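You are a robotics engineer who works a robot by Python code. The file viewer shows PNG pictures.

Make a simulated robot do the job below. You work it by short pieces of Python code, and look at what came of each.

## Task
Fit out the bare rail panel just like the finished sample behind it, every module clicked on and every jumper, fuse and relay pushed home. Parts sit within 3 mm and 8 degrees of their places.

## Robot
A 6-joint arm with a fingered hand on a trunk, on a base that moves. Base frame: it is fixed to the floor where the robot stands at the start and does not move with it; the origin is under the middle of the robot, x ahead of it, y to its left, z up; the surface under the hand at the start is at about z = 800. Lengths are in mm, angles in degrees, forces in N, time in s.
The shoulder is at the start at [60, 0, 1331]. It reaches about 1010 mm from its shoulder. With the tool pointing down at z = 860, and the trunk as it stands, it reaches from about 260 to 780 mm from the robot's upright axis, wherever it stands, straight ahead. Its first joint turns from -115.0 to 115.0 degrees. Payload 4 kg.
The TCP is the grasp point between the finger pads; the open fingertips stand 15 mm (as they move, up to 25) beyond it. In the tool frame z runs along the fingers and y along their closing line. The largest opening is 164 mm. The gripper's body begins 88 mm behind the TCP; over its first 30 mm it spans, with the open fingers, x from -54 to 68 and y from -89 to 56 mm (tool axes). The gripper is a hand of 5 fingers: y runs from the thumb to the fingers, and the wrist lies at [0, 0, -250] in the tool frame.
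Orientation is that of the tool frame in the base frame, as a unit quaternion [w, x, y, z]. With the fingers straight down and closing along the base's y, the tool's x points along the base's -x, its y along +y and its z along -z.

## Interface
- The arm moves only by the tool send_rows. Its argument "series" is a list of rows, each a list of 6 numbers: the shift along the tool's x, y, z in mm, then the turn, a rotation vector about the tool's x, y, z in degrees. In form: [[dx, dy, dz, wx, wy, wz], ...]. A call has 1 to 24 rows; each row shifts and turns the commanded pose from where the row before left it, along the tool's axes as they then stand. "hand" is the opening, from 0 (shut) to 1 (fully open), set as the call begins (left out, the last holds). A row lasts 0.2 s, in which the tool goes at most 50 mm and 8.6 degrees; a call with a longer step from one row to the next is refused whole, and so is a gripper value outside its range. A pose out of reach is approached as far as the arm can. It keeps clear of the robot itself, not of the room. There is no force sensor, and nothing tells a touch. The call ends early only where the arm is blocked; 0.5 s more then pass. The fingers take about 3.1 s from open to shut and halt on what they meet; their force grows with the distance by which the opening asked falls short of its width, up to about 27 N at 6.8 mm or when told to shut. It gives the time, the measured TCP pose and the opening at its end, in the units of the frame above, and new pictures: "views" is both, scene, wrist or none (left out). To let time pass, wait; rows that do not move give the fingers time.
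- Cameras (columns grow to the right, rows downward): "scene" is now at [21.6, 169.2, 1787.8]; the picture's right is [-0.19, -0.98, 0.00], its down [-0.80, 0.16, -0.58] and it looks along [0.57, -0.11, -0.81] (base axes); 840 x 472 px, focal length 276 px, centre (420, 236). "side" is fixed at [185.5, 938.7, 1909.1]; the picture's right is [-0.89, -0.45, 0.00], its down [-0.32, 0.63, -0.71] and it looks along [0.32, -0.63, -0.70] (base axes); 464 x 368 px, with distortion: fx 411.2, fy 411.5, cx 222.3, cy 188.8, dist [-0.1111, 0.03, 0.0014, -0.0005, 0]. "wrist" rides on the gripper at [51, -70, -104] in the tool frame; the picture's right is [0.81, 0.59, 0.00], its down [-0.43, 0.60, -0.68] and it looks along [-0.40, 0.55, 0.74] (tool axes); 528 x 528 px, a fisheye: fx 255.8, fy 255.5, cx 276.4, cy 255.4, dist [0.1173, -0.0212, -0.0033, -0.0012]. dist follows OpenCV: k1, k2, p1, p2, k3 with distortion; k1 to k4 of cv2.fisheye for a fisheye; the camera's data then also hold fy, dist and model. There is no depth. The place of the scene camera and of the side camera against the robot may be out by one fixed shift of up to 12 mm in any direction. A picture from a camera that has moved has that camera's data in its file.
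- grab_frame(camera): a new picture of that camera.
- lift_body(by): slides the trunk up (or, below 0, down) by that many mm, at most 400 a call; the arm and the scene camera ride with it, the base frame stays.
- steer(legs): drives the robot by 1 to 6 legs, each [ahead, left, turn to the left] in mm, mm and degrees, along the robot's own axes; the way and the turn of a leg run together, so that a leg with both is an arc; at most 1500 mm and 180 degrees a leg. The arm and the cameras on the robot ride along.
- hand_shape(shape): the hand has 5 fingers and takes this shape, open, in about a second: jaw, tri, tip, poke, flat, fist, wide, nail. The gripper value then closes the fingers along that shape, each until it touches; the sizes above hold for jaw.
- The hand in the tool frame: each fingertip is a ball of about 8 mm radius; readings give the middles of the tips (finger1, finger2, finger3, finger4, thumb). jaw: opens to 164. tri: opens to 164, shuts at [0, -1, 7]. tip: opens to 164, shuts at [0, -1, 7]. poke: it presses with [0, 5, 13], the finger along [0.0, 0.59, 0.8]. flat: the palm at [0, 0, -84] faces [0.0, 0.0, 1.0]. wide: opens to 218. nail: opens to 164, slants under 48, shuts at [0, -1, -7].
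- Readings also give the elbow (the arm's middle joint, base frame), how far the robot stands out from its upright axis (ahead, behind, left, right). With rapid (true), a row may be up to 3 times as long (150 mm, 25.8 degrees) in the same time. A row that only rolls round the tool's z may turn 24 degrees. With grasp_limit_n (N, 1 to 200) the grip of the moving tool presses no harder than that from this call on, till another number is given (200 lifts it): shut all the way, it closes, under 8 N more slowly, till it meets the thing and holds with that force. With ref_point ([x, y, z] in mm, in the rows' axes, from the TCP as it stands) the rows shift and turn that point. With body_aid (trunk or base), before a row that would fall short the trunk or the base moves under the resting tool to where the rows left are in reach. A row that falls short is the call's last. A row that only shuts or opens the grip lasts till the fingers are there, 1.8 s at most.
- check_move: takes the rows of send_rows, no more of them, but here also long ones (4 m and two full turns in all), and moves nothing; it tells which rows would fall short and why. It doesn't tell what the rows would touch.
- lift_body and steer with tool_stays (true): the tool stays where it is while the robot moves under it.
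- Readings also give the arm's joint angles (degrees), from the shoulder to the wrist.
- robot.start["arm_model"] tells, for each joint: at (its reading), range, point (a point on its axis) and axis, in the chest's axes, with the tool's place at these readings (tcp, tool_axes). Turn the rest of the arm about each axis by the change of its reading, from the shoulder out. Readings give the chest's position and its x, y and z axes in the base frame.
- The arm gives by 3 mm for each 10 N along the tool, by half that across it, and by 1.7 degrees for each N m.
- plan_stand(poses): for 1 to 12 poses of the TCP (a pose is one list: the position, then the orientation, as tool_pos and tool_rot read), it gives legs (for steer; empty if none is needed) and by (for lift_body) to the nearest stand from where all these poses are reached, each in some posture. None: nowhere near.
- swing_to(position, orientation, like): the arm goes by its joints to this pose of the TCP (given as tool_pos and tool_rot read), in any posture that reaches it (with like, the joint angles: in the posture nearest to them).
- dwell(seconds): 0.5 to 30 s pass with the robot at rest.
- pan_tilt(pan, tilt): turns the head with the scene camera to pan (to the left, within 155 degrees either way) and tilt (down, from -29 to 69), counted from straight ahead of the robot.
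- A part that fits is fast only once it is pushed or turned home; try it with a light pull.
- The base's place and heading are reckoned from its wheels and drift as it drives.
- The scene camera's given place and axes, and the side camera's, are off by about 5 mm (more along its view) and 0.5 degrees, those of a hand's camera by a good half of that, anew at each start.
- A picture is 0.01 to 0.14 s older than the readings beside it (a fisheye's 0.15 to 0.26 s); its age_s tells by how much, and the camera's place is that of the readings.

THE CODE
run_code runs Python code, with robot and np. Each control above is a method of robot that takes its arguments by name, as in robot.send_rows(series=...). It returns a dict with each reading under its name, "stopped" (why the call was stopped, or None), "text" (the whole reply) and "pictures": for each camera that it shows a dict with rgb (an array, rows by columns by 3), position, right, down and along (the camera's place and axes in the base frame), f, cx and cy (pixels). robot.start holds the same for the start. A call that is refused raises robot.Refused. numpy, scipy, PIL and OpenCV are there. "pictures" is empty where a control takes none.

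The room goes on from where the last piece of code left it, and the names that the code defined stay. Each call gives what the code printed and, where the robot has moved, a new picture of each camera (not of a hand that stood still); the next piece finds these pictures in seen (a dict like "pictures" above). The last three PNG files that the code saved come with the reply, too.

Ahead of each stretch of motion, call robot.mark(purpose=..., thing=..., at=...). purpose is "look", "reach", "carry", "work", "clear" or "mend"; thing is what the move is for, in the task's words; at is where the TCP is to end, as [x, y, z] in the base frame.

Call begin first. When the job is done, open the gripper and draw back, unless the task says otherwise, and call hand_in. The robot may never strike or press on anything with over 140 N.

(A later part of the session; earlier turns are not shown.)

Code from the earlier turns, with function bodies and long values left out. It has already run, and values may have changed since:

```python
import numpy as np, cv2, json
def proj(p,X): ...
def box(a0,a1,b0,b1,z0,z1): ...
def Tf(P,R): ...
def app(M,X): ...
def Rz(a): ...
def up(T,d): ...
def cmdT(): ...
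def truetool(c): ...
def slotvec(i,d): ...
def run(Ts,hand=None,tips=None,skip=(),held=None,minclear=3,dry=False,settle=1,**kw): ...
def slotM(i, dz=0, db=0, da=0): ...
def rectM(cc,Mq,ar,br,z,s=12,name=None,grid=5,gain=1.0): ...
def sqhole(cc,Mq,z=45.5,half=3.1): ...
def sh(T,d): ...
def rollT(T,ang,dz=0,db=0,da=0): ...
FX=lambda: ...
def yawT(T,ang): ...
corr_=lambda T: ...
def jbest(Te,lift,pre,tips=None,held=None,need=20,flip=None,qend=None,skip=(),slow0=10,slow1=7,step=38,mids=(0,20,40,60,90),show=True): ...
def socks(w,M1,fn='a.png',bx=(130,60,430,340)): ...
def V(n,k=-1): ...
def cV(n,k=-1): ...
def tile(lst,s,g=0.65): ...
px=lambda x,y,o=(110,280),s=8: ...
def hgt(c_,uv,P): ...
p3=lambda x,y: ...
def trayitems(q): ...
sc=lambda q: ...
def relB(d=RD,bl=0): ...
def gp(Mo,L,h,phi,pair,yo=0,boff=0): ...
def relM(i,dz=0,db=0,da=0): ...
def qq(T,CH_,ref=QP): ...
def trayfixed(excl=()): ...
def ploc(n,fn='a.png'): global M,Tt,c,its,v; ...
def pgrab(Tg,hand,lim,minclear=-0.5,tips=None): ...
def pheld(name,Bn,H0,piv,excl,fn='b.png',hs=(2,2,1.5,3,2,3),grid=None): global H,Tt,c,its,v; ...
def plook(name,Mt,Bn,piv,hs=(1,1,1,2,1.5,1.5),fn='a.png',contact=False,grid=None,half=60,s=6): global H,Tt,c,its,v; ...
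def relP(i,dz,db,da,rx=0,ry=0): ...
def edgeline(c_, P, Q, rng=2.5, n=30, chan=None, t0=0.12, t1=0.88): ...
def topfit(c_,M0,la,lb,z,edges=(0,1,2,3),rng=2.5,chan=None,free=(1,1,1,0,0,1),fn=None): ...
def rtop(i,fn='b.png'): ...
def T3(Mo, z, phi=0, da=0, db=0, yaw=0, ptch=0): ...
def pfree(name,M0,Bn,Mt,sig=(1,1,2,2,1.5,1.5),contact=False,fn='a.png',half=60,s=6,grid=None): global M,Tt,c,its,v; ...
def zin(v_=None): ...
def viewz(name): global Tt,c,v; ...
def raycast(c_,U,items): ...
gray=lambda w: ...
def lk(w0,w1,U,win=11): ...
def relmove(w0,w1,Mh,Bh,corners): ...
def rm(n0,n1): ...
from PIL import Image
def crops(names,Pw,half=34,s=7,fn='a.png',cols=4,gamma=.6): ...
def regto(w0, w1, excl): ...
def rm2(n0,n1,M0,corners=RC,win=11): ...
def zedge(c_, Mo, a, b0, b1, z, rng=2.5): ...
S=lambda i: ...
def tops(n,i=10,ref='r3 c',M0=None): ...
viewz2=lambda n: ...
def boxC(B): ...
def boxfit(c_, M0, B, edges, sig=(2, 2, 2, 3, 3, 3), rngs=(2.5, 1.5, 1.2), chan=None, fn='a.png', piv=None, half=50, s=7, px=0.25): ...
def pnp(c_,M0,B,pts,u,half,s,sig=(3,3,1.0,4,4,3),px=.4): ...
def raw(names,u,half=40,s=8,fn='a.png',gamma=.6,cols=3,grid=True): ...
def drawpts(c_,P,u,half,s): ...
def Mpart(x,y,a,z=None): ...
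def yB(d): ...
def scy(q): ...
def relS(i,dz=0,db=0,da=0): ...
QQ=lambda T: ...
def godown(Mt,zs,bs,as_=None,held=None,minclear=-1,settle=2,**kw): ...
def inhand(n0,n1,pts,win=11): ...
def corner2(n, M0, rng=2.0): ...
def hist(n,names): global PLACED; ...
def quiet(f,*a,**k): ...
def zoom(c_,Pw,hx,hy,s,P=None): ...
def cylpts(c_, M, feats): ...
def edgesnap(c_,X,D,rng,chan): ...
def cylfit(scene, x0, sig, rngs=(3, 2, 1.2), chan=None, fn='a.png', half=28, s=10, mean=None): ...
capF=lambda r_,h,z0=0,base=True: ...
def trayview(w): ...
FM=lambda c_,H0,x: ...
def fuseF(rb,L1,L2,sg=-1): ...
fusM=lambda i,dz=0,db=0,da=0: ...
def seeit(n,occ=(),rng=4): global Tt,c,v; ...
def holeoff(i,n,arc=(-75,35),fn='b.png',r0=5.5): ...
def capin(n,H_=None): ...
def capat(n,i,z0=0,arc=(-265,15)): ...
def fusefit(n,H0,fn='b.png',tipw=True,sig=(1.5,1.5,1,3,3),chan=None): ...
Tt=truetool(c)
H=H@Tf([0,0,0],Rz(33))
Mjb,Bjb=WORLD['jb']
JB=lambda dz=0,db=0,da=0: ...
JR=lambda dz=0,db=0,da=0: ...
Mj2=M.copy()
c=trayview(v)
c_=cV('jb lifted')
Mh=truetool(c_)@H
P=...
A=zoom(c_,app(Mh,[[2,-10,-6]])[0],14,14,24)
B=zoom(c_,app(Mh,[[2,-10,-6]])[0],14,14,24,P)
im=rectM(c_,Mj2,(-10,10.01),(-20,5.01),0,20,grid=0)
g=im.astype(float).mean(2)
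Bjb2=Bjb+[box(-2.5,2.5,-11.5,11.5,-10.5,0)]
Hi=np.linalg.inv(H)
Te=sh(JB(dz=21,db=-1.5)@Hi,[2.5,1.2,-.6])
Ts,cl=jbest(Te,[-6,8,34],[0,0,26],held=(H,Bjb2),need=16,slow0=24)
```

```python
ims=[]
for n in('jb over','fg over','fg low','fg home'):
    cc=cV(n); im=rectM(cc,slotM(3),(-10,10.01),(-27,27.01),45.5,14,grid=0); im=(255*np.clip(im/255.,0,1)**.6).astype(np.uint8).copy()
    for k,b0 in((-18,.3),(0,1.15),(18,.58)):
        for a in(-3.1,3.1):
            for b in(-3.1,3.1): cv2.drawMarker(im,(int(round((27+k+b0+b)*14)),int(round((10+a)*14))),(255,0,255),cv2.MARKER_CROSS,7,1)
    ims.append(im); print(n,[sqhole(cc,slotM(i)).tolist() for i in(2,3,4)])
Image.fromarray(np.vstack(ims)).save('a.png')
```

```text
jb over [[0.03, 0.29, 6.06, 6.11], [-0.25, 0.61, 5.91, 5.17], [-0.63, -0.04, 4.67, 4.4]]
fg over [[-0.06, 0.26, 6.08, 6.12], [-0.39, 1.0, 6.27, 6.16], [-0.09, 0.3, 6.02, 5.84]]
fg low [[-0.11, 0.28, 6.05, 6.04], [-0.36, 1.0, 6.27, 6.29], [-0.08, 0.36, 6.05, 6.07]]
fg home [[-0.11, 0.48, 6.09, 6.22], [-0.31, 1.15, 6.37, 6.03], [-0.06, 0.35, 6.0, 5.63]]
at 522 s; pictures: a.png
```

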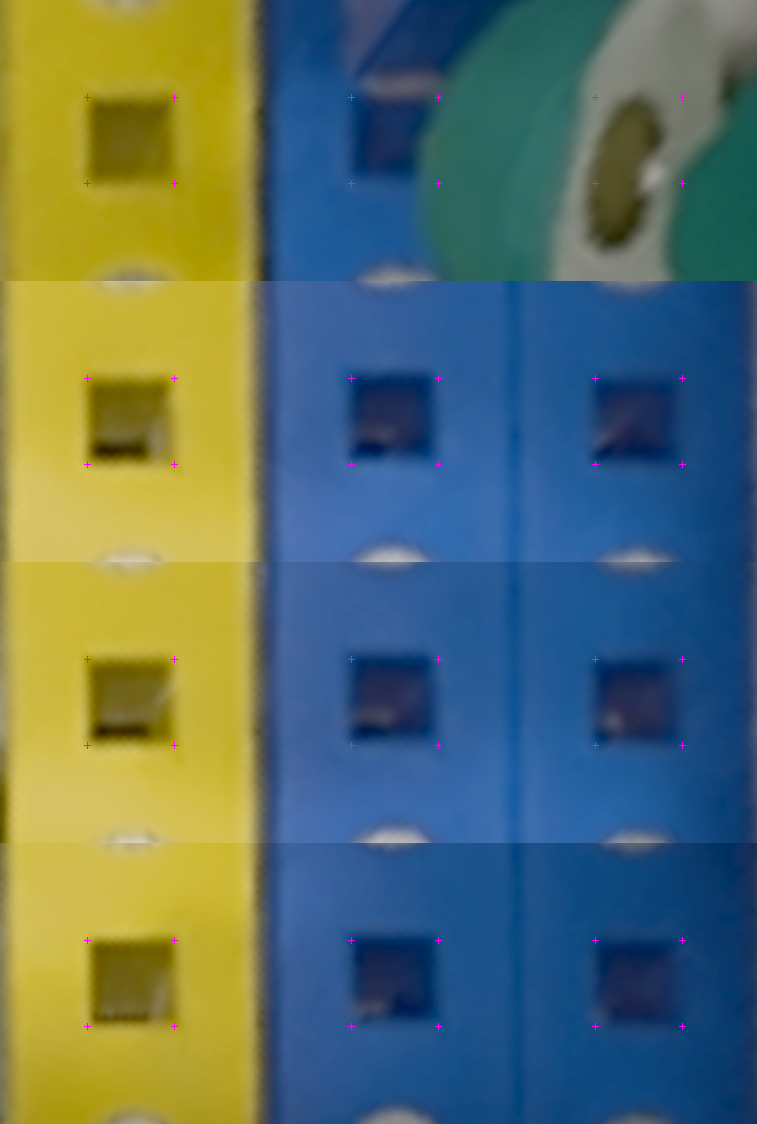

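```python
def pinrect(n,H_,a0=2.5,br=(-17,-4),zr=(-14,-4),s=40):
    cc=cV(n); Mh=truetool(cc)@H_; Bq=np.arange(*br,1/s); Z=np.arange(zr[1],zr[0],-1/s)
    X=np.stack([np.full((len(Z),len(Bq)),a0),np.repeat(Bq[None],len(Z),0),np.repeat(Z[:,None],len(Bq),1)],-1)
    uv=proj(cc,X@Mh[:3,:3].T+Mh[:3,3]).astype(np.float32); im=cv2.remap(np.asarray(cc['rgb'],np.float32),uv[...,0],uv[...,1],cv2.INTER_CUBIC); a=(255*np.clip(im/160,0,1)**.7).astype(np.uint8).copy()
    for b in range(br[0],br[1]):
        for z in range(zr[0],zr[1]+1): cv2.circle(a,(int((b-br[0])*s),int((zr[1]-z)*s)),3 if (b==-9 and z==-10) else 1,(255,255,0),-1)
    return a,im,Bq,Z
a,im,Bq,Z=pinrect('jb over',H); Image.fromarray(a).save('a.png')
rb=im[...,0]-0.2*im[...,2]
print('z',[(round(z,1),int(x)) for z,x in zip(Z[::10],rb[::10,(Bq>-10.5)&(Bq<-8)].mean(1))])
k=(Z<-9.2)&(Z>-10.2); print('b',[(round(b,1),int(x)) for b,x in zip(Bq[::10],rb[k][:,::10].mean(0))])
```

```text
z [(np.float64(-4.0), -6), (np.float64(-4.3), -5), (np.float64(-4.5), -4), (np.float64(-4.8), -2), (np.float64(-5.0), 0), (np.float64(-5.3), 2), (np.float64(-5.5), 6), (np.float64(-5.8), 11), (np.float64(-6.0), 15), (np.float64(-6.3), 20), (np.float64(-6.5), 24), (np.float64(-6.8), 27), (np.float64(-7.0), 29), (np.float64(-7.3), 30), (np.float64(-7.5), 30), (np.float64(-7.8), 29), (np.float64(-8.0), 27), (np.float64(-8.3), 24), (np.float64(-8.5), 20), (np.float64(-8.8), 16), (np.float64(-9.0), 12), (np.float64(-9.3), 7), (np.float64(-9.5), 4), (np.float64(-9.8), 0), (np.float64(-10.0), -1), (np.float64(-10.3), -3), (np.float64(-10.5), -4), (np.float64(-10.8), -5), (np.float64(-11.0), -5), (np.float64(-11.3), -5), (np.float64(-11.5), -5), (np.float64(-11.8), -5), (np.float64(-12.0), -6), (np.float64(-12.3), -6), (np.float64(-12.5), -6), (np.float64(-12.8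), -6), (np.float64(-13.0), -6), (np.float64(-13.3), -6), (np.float64(-13.5), -6), (np.float64(-13.8), -6)]
b [(np.float64(-17.0), -7), (np.float64(-16.8), -9), (np.float64(-16.5), -10), (np.float64(-16.3), -11), (np.float64(-16.0), -12), (np.float64(-15.8), -13), (np.float64(-15.5), -13), (np.float64(-15.3), -13), (np.float64(-15.0), -12), (np.float64(-14.8), -12), (np.float64(-14.5), -12), (np.float64(-14.3), -13), (np.float64(-14.0), -13), (np.float64(-13.8), -13), (np.float64(-13.5), -12), (np.float64(-13.3), -11), (np.float64(-13.0), -11), (np.float64(-12.8), -11), (np.float64(-12.5), -12), (np.float64(-12.3), -13), (np.float64(-12.0), -13), (np.float64(-11.8), -11), (np.float64(-11.5), -8), (np.float64(-11.3), -6), (np.float64(-11.0), -4), (np.float64(-10.8), -2), (np.float64(-10.5), 0), (np.float64(-10.3), 2), (np.float64(-10.0), 3), (np.float64(-9.8), 2), (np.float64(-9.5), 1), (np.float64(-9.3), 2), (np.float64(-9.0), 2), (np.float64(-8.8), 1), (np.float64(-8.5), 1), (np.float64(-8.3), 1), (np.float64(-8.0), 0), (np.float64(-7.8), 0), (np.float64(-7.5), 0), (np.float64(-7.3), 0), (np.float64(-7.0), 2), (np.float64(-6.8), 3), (np.float64(-6.5), 4), (np.float64(-6.3), 5), (np.float64(-6.0), 5), (np.float64(-5.8), 5), (np.float64(-5.5), 4), (np.float64(-5.3), 4), (np.float64(-5.0), 3), (np.float64(-4.8), 3), (np.float64(-4.5), 2), (np.float64(-4.3), 2)]
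at 522 s; pictures: a.png
```

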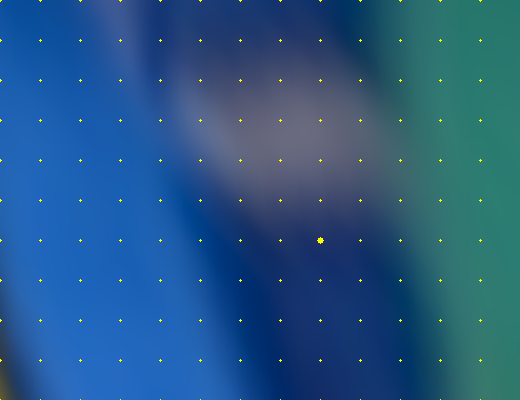

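```python
Mt=JB(da=-.22,db=-.15)@Tf([0,0,0],Rz(-.6))
godown(Mt,[15.5,11.8],[-0.5,0],held=(H,Bjb2),dry=True)
godown(Mt,[15.5,11.8],[-0.5,0],held=(H,Bjb2))
Hold=H.copy()
plook('jb low',Mt,Bjb,10,hs=(.2,.2,.2,.5,.8,.4),half=50,s=7)
raw(['jb over','jb low'],(268,226),half=36,s=10,cols=2,gamma=.5,fn='b.png')
```

```text
2 rows; jmargin [111, 52, 14, 161, 68, 167] maxstep [0, 2, 2, 1, 1, 2] min|q6| 10 end [-1, 35, 132, -3, 13, 5] | clear [(0.3, 'b2', 'held', '6/6'), (0.4, 'b1', 'held', '6/6'), (2.8, 'fg', 'held', '6/6')]
2 rows; jmargin [111, 52, 14, 161, 68, 167] maxstep [0, 2, 2, 1, 1, 2] min|q6| 10 end [-1, 35, 132, -3, 13, 5] | clear [(0.3, 'b2', 'held', '6/6'), (0.4, 'b1', 'held', '6/6'), (2.8, 'fg', 'held', '6/6')]
t 523.0 cmd [477.6 186.  882.5] err [-0.3 -0.8  0.2] rot [-0.   -0.04  0.26] grip 11.6 chest z 1251.8
fit n=1843 median 0.26 px, inliers 0.87
dv [-0.54 -2.33 -0.78 -0.09 -0.1  -0.11] dh [-0.16  0.14  0.11  0.21  0.1  -0.11] sd [0.1  0.09 0.16 0.36 0.6  0.26]
VS PLACE [-1.34  0.96 12.15  0.19  0.38 -0.13] true-cmd [-2.48 -0.57  1.15] tips in part [[29.7, -102.9, 14.8], [-12.1, -12.2, 10.1], [-10.8, 5.5, 9.4], [32.4, 93.2, 16.2], [12.1, -4.6, 8.0]]
at 523 s; pictures: scene, wrist, side, a.png, b.png
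```

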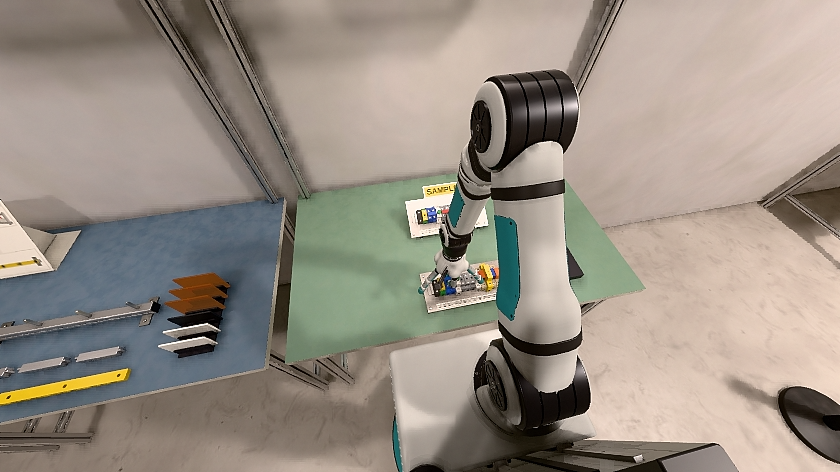

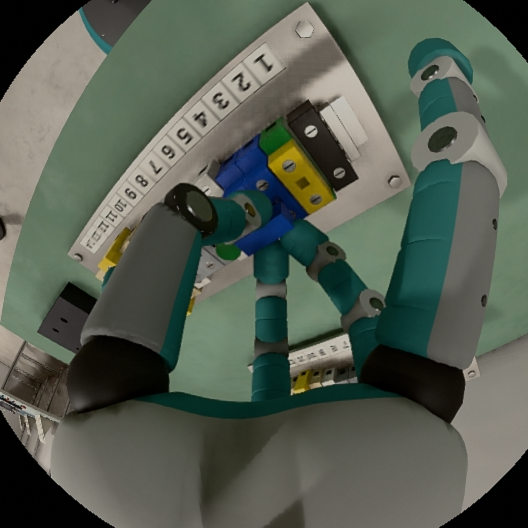

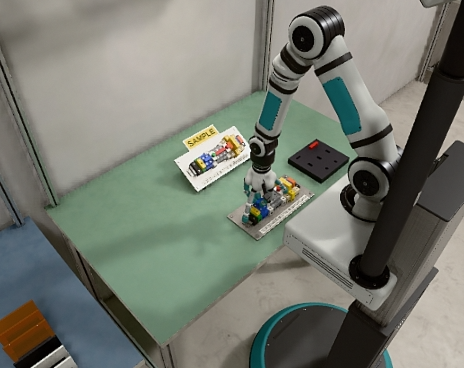

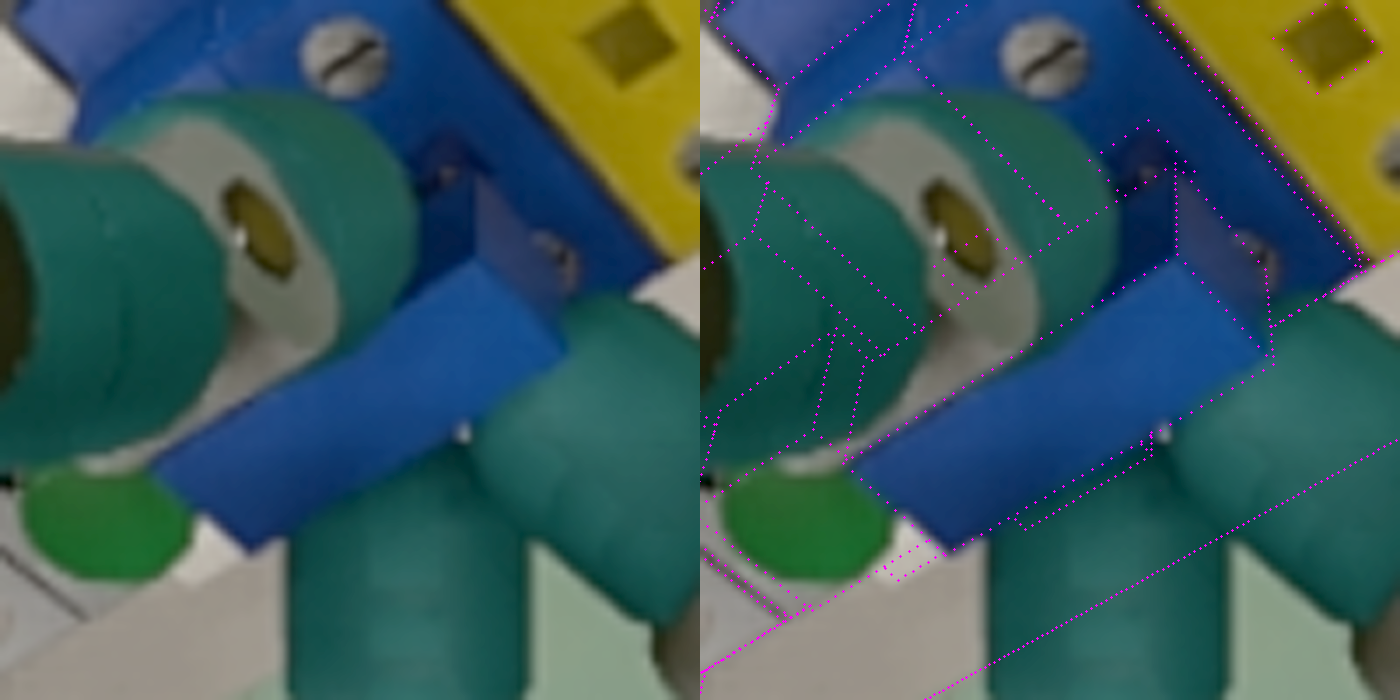

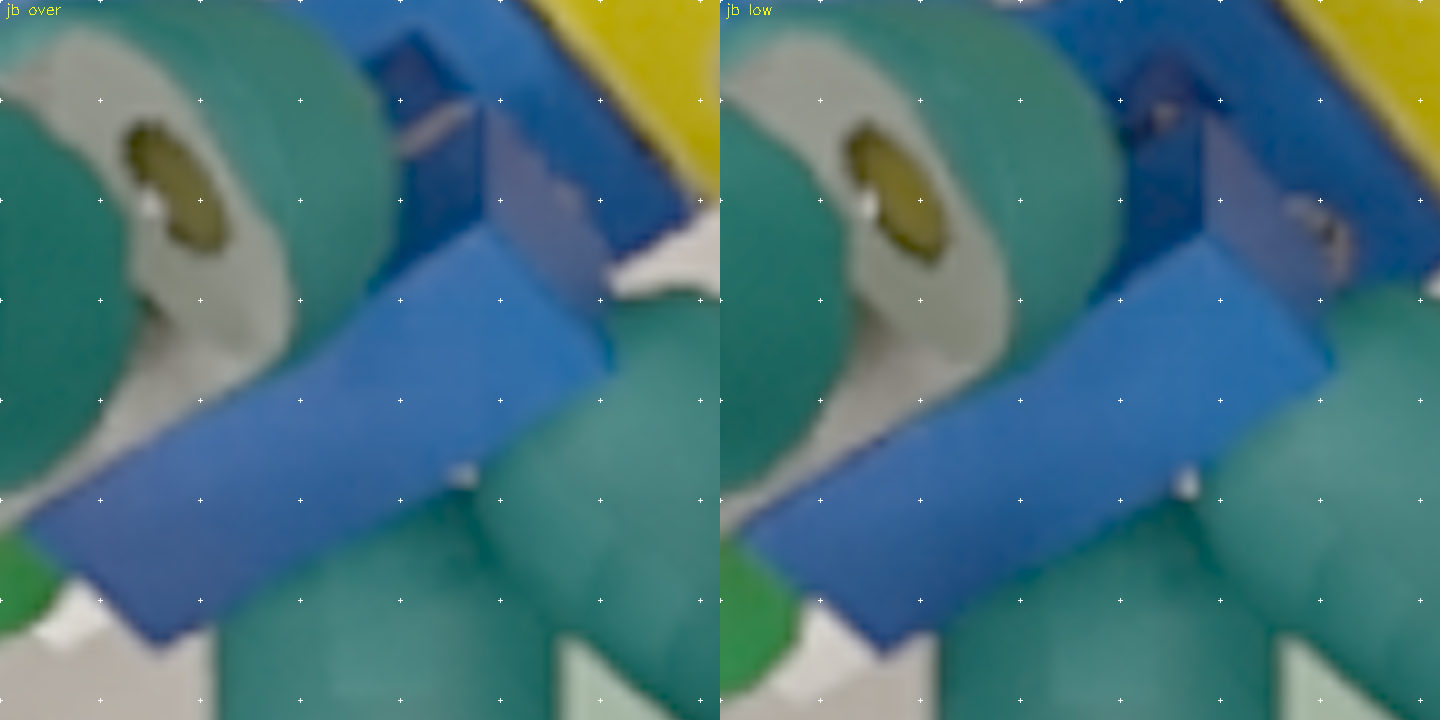

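```python
T0=cmdT(); run([sh(T0,slotvec(3,[1.3,-.9,-1.4]))],settle=2,minclear=-1)
plook('jb low 2',Mt,Bjb,10,hs=(.2,.2,.2,.5,.8,.4),half=50,s=7)
print([sqhole(c,slotM(i)).tolist() for i in(2,3)])
raw(['jb low','jb low 2'],(278,206),half=14,s=25,cols=2,gamma=.4,fn='b.png')
```

```text
1 rows; jmargin [111, 54, 15, 161, 69, 166] maxstep [0, 1, 0, 0, 0, 1] min|q6| 12 end [-1, 36, 132, -3, 12, 6] | clear [(8.2, 'fg', 'f3', '2/3'), (9.6, 'b1', 'th', '3/3'), (9.9, 'w2', 'f3', '3/3')]
t 523.7 cmd [476.3 186.9 881.1] err [ 0.4 -0.4  1.6] rot [-0.   -0.04  0.26] grip 12.2 chest z 1251.8
fit n=1763 median 0.25 px, inliers 0.89
dv [-1.3  -2.5  -1.18 -0.17 -0.13 -0.16] dh [-0.02  0.2   0.15 -0.12  0.37 -0.39] sd [0.11 0.09 0.16 0.36 0.61 0.25]
VS PLACE [-0.47  1.02 11.59  0.07  0.81 -0.49] true-cmd [-2.15 -1.34  1.84] tips in part [[30.4, -102.9, 14.6], [-10.0, -12.3, 9.9], [-10.8, 5.2, 9.2], [31.8, 93.2, 16.5], [13.5, -3.9, 9.6]]
[[-0.1, 0.3, 6.09, 6.07], [-0.56, 1.04, 6.8, 6.15]]
at 524 s; pictures: scene, wrist, side, a.png, b.png
```

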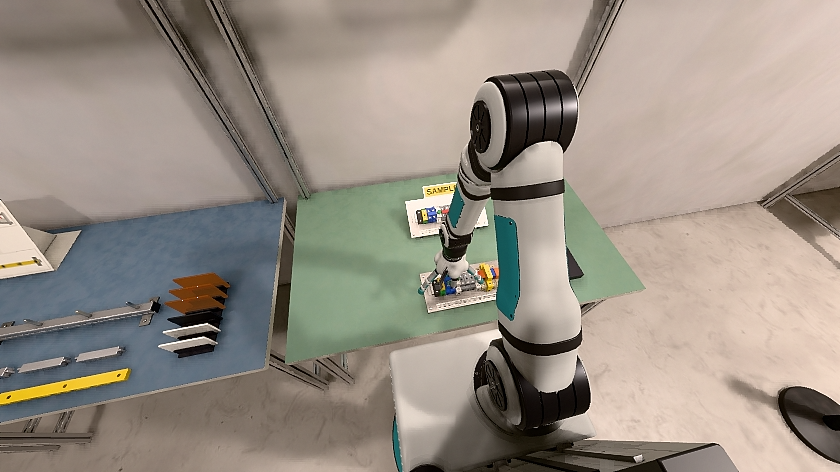

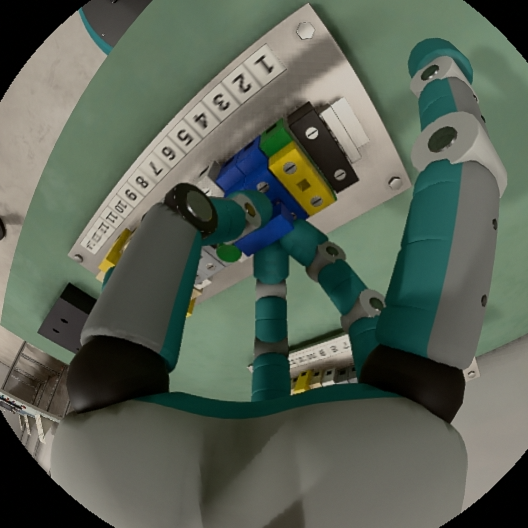

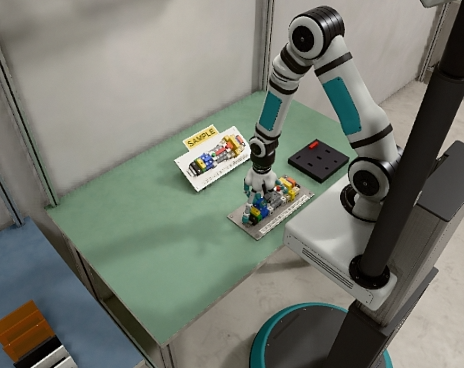

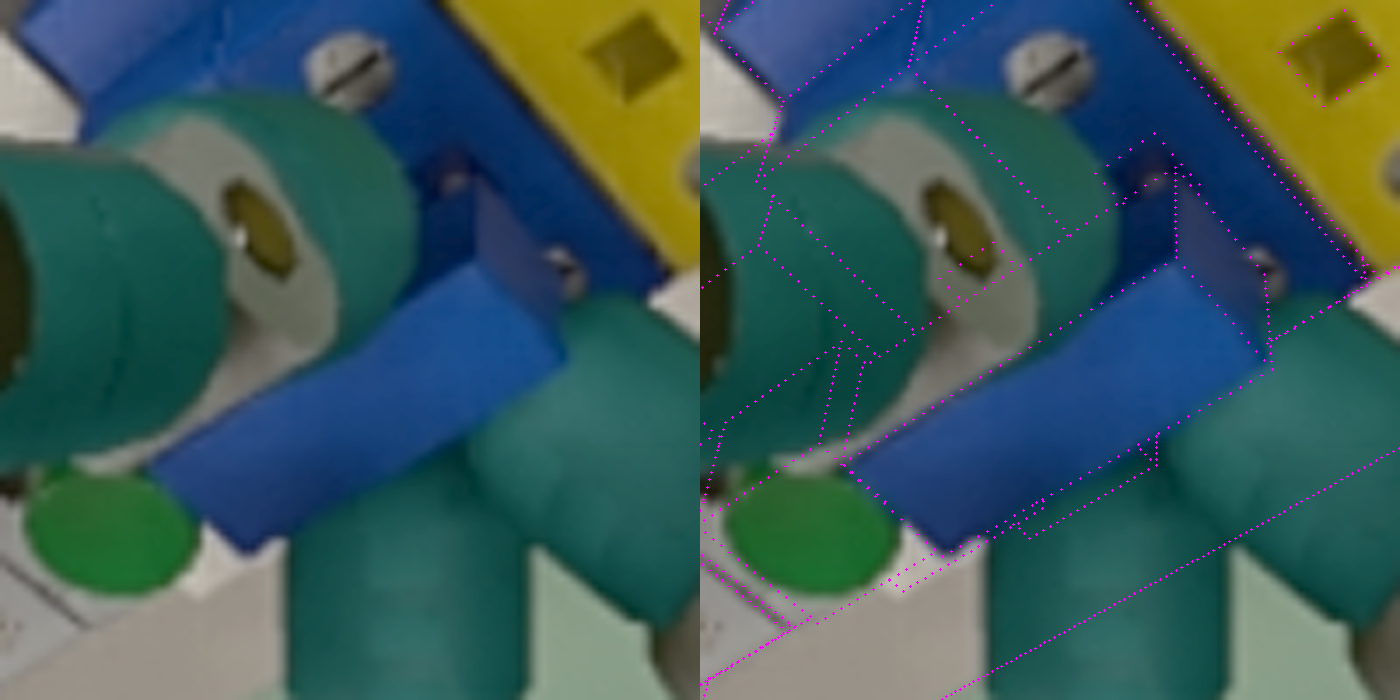

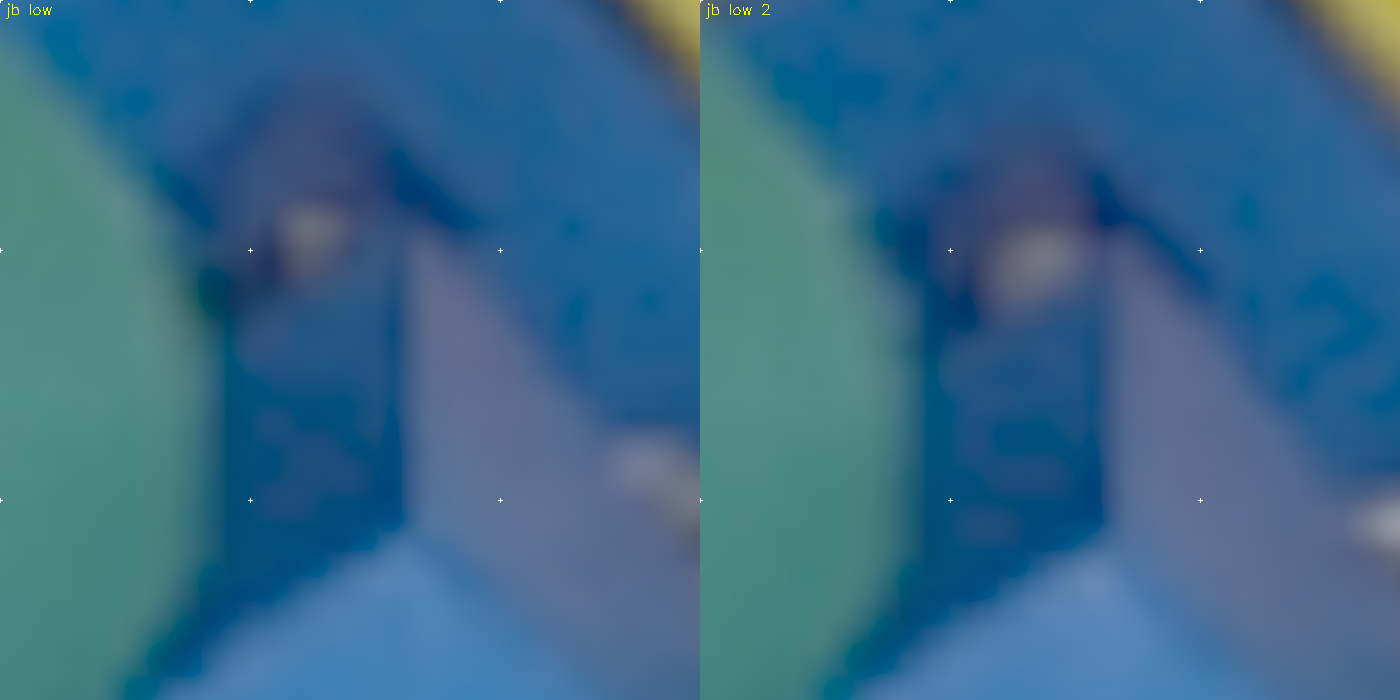

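```python
T0=cmdT(); run([sh(T0,slotvec(3,[0.55,-0.95,0]))],settle=2,minclear=-1)
plook('jb low 3',Mt,Bjb,10,hs=(.2,.2,.2,.5,.8,.4),half=50,s=7)
raw(['jb low 2','jb low 3'],(278,206),half=14,s=25,cols=2,gamma=.4,fn='b.png')
```

```text
1 rows; jmargin [111, 54, 15, 161, 69, 166] maxstep [0, 1, 0, 0, 0, 1] min|q6| 12 end [-1, 36, 132, -3, 12, 6] | clear [(8.4, 'fg', 'f3', '1/3'), (10.2, 'w2', 'f3', '1/3'), (11.1, 'b2', 'f3', '1/3')]
t 524.4 cmd [475.8 187.9 881.1] err [ 0.3 -1.4  0.7] rot [-0.04 -0.29  0.1 ] grip 12.2 chest z 1251.8
fit n=1782 median 0.27 px, inliers 0.89
dv [-0.79 -2.21 -1.12 -0.05 -0.13 -0.18] dh [ 0.02  0.17  0.08  0.33  0.66 -0.39] sd [0.11 0.09 0.16 0.36 0.63 0.27]
VS PLACE [-0.    0.29 11.8   0.41  1.49 -0.95] true-cmd [-2.16 -1.33  1.96] tips in part [[31.0, -102.9, 15.5], [-11.4, -11.6, 9.7], [-10.8, 5.0, 9.0], [31.1, 93.2, 16.2], [11.6, -3.8, 8.6]]
at 524 s; pictures: scene, wrist, side, a.png, b.png
```

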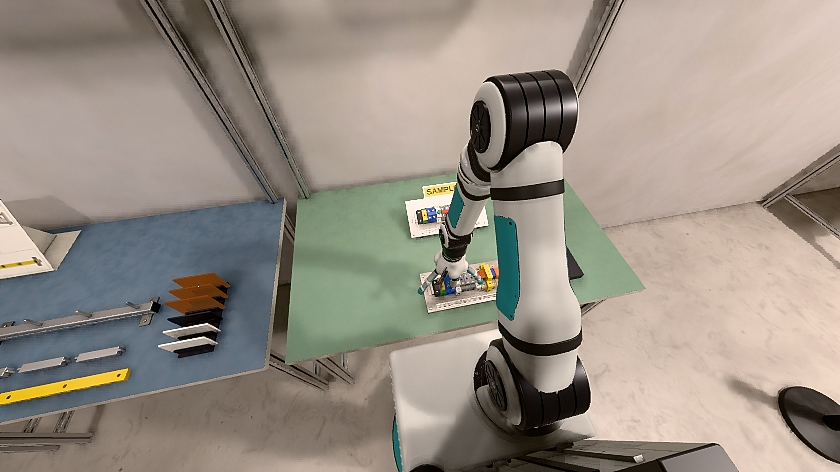

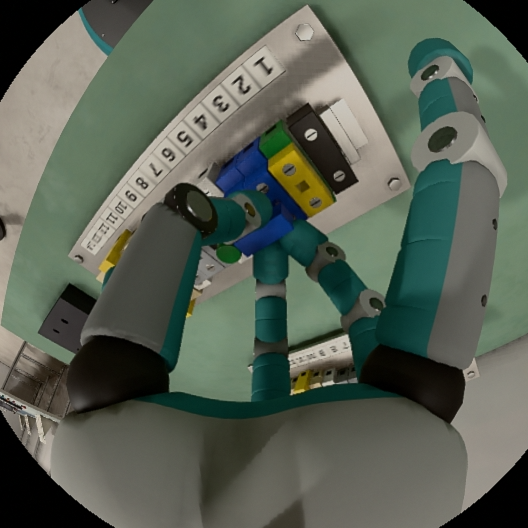

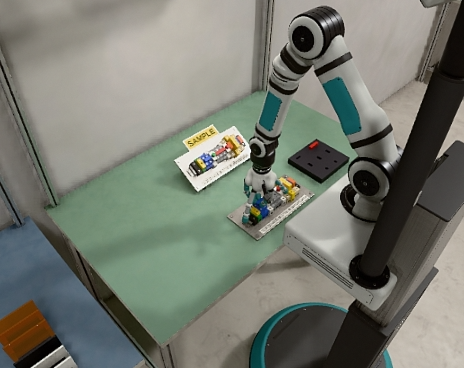

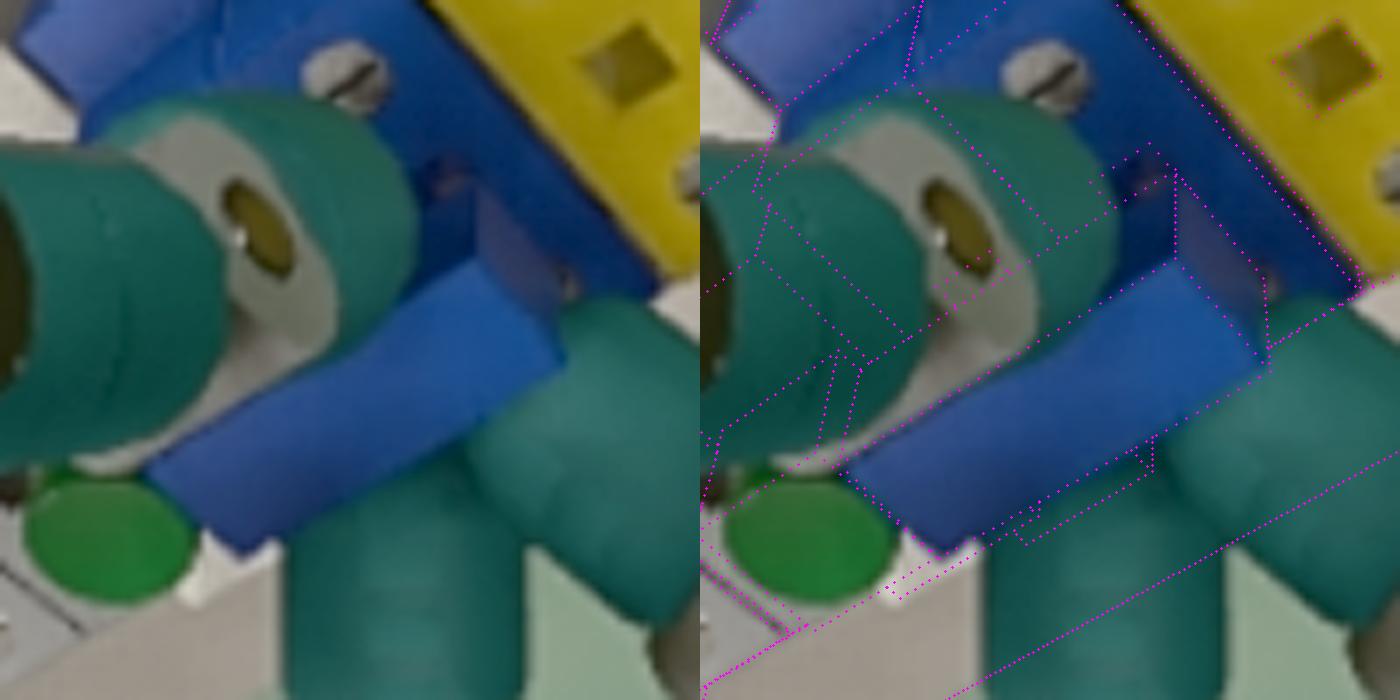

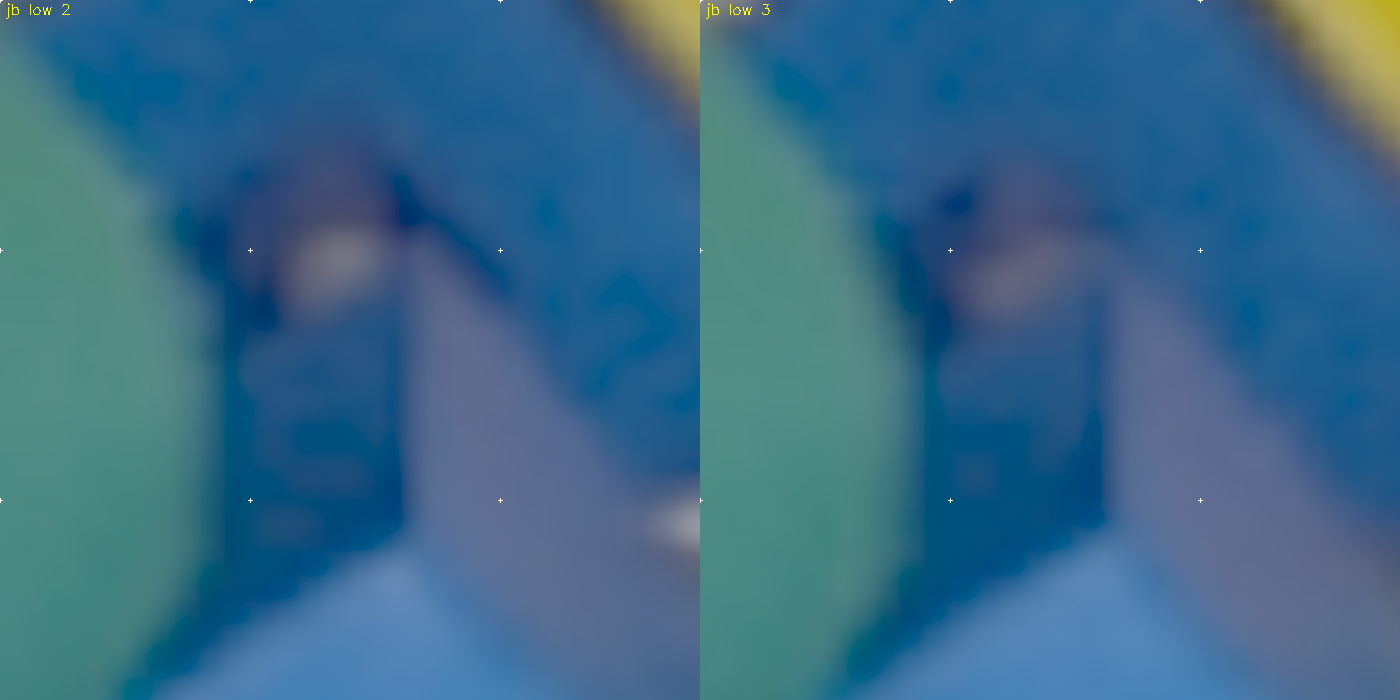

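```python
T0=cmdT(); run([sh(T0,slotvec(3,[0.1,-0.3,0])),sh(T0,slotvec(3,[0.1,-0.3,-1.5]))],settle=2,minclear=-1)
plook('jb low 4',Mt,Bjb,10,hs=(.3,.3,.5,.8,1.2,.6),half=50,s=7)
raw(['jb low 3','jb low 4'],(268,226),half=36,s=10,cols=2,gamma=.5,fn='b.png')
```

```text
2 rows; jmargin [111, 54, 15, 161, 69, 166] maxstep [0, 1, 1, 0, 0, 1] min|q6| 12 end [-1, 36, 132, -3, 12, 6] | clear [(8.7, 'b1', 'th', '6/6'), (8.7, 'fg', 'f3', '6/6'), (9.6, 'b2', 'f3', '6/6')]
t 525.5 cmd [475.7 188.2 879.6] err [-0.6 -1.5  2. ] rot [-0.04 -0.29  0.1 ] grip 11.9 chest z 1251.8
fit n=1777 median 0.27 px, inliers 0.88
dv [-0.75 -1.82 -1.44 -0.06 -0.08 -0.21] dh [-0.06  0.12  0.35  0.83  1.07 -0.51] sd [0.18 0.13 0.3  0.45 0.86 0.34]
VS PLACE [-0.39  0.39 11.53  1.22  2.55 -1.44] true-cmd [-1.9  -1.46  2.83] tips in part [[31.9, -102.6, 17.2], [-10.7, -11.7, 8.6], [-10.8, 4.7, 8.4], [30.2, 93.5, 15.1], [11.4, -4.7, 10.7]]
at 526 s; pictures: scene, wrist, side, a.png, b.png
```

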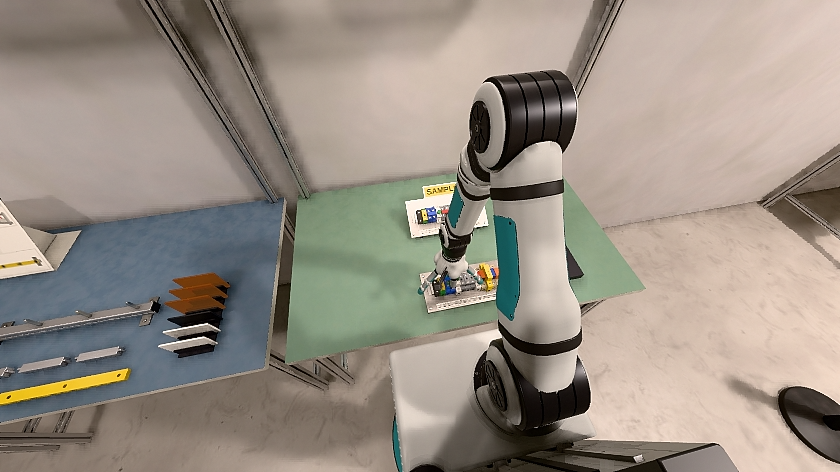

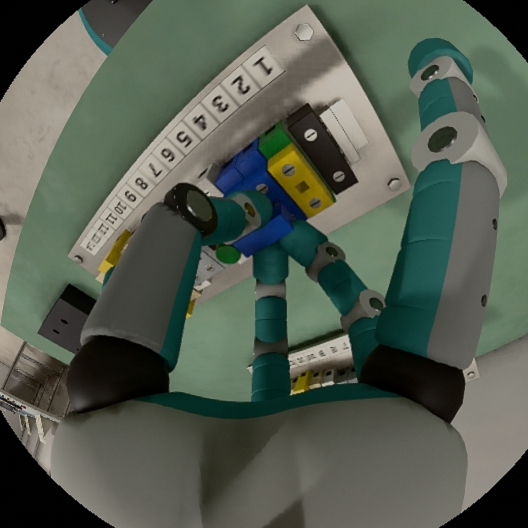

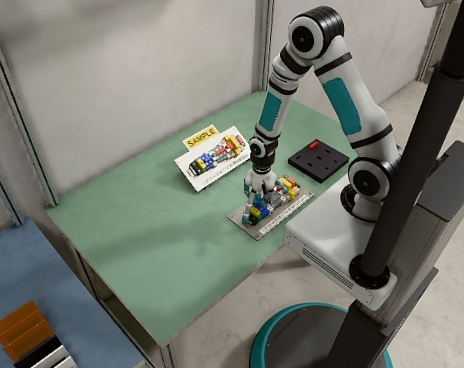

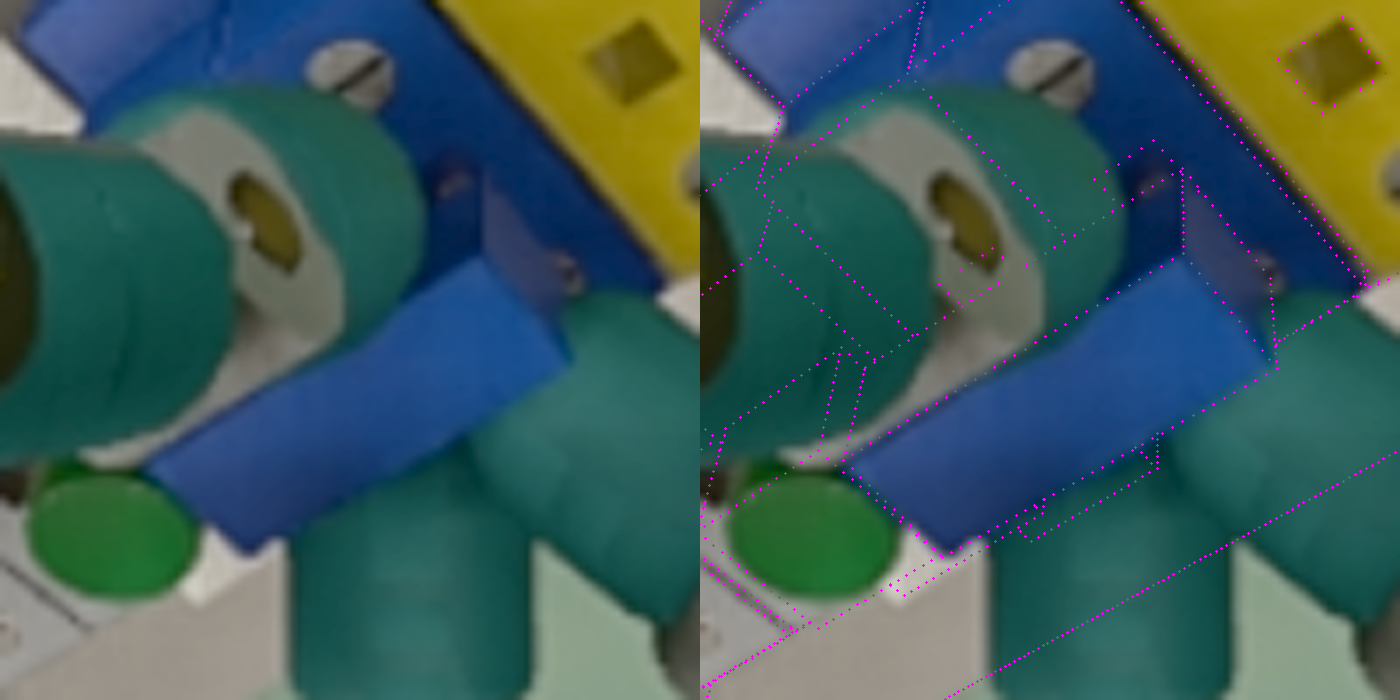

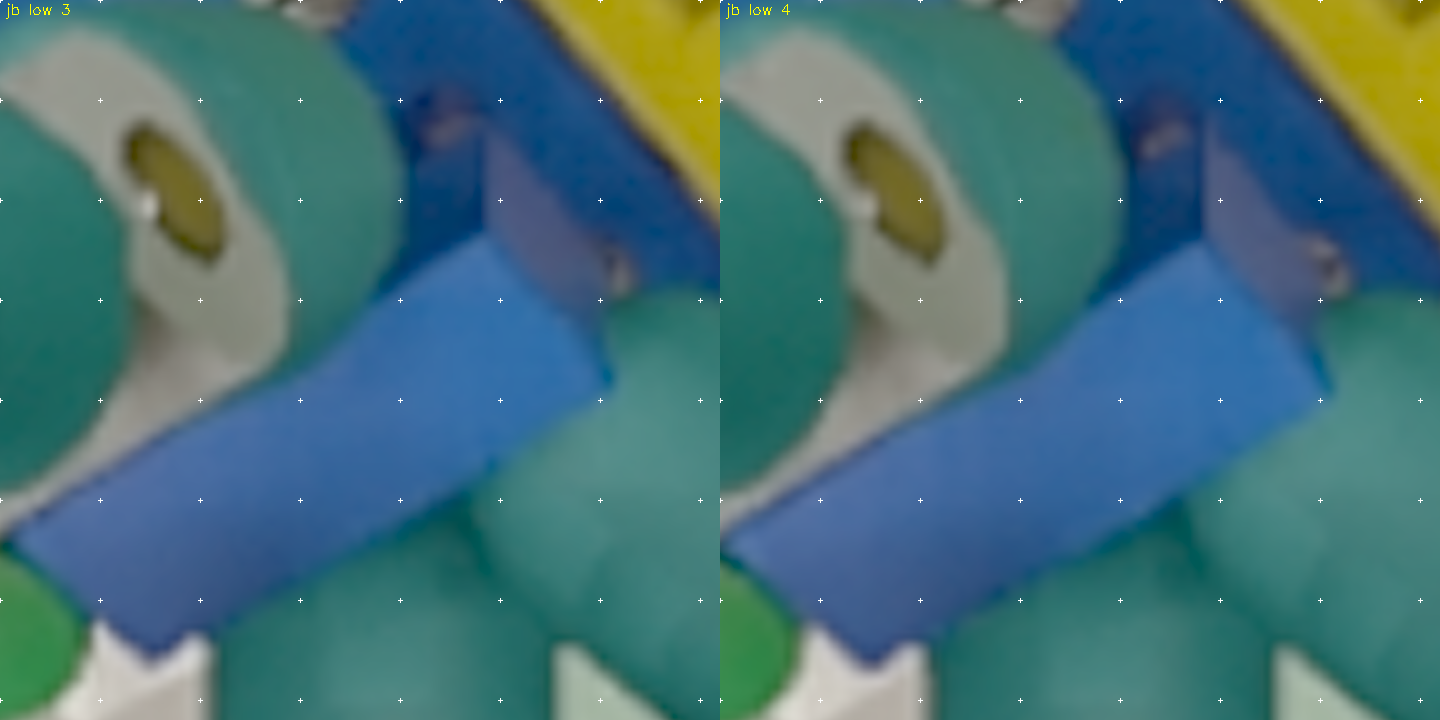

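```python
Bjb2=Bjb+[box(-2.5,2.5,-11.5,11.5,-12,0)]
T0=cmdT(); run([up(T0,2.4),up(T0,3.4)],settle=2,minclear=-1)
plook('jb low 5',Mt,Bjb,10,hs=(.3,.3,.5,.8,1.2,.6),half=50,s=7)
def pins(Mj,bs,ref,L=11.8): return app(np.linalg.inv(ref)@Mj,[[0,b,-L] for b in bs]).round(2).tolist()
print(pins(Tt@H,(-9,9),slotM(3.5,dz=45.5)),'holes (-.35,-7.97) (-.08,9.35)')
raw(['jb low 4','jb low 5'],(268,226),half=36,s=10,cols=2,gamma=.5,fn='b.png')
```

```text
2 rows; jmargin [111, 53, 15, 161, 69, 166] maxstep [0, 0, 0, 0, 0, 0] min|q6| 12 end [-1, 35, 132, -3, 12, 6] | clear [(8.8, 'fg', 'f3', '1/6'), (10.3, 'b1', 'f2', '1/6'), (10.4, 'b2', 'f3', '1/6')]
t 526.5 cmd [475.7 188.2 883. ] err [-0.3  0.4  0.1] rot [ 0.16 -0.02  0.1 ] grip 11.6 chest z 1251.8
fit n=1694 median 0.27 px, inliers 0.88
dv [-0.95 -2.12 -0.56 -0.12 -0.14 -0.22] dh [ 0.17 -0.42 -0.65  0.31 -0.22  1.16] sd [0.16 0.13 0.33 0.56 0.78 0.31]
VS PLACE [ 0.66 -0.43 12.57  1.52  2.24 -0.23] true-cmd [-2.75 -1.    1.13] tips in part [[29.7, -102.8, 18.3], [-10.8, -12.0, 10.0], [-12.9, 4.0, 9.9], [31.9, 93.3, 15.1], [12.5, -4.0, 9.4]]
[[-0.16, -8.41, 0.55], [0.11, 9.58, 1.02]] holes (-.35,-7.97) (-.08,9.35)
at 527 s; pictures: scene, wrist, side, a.png, b.png
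```

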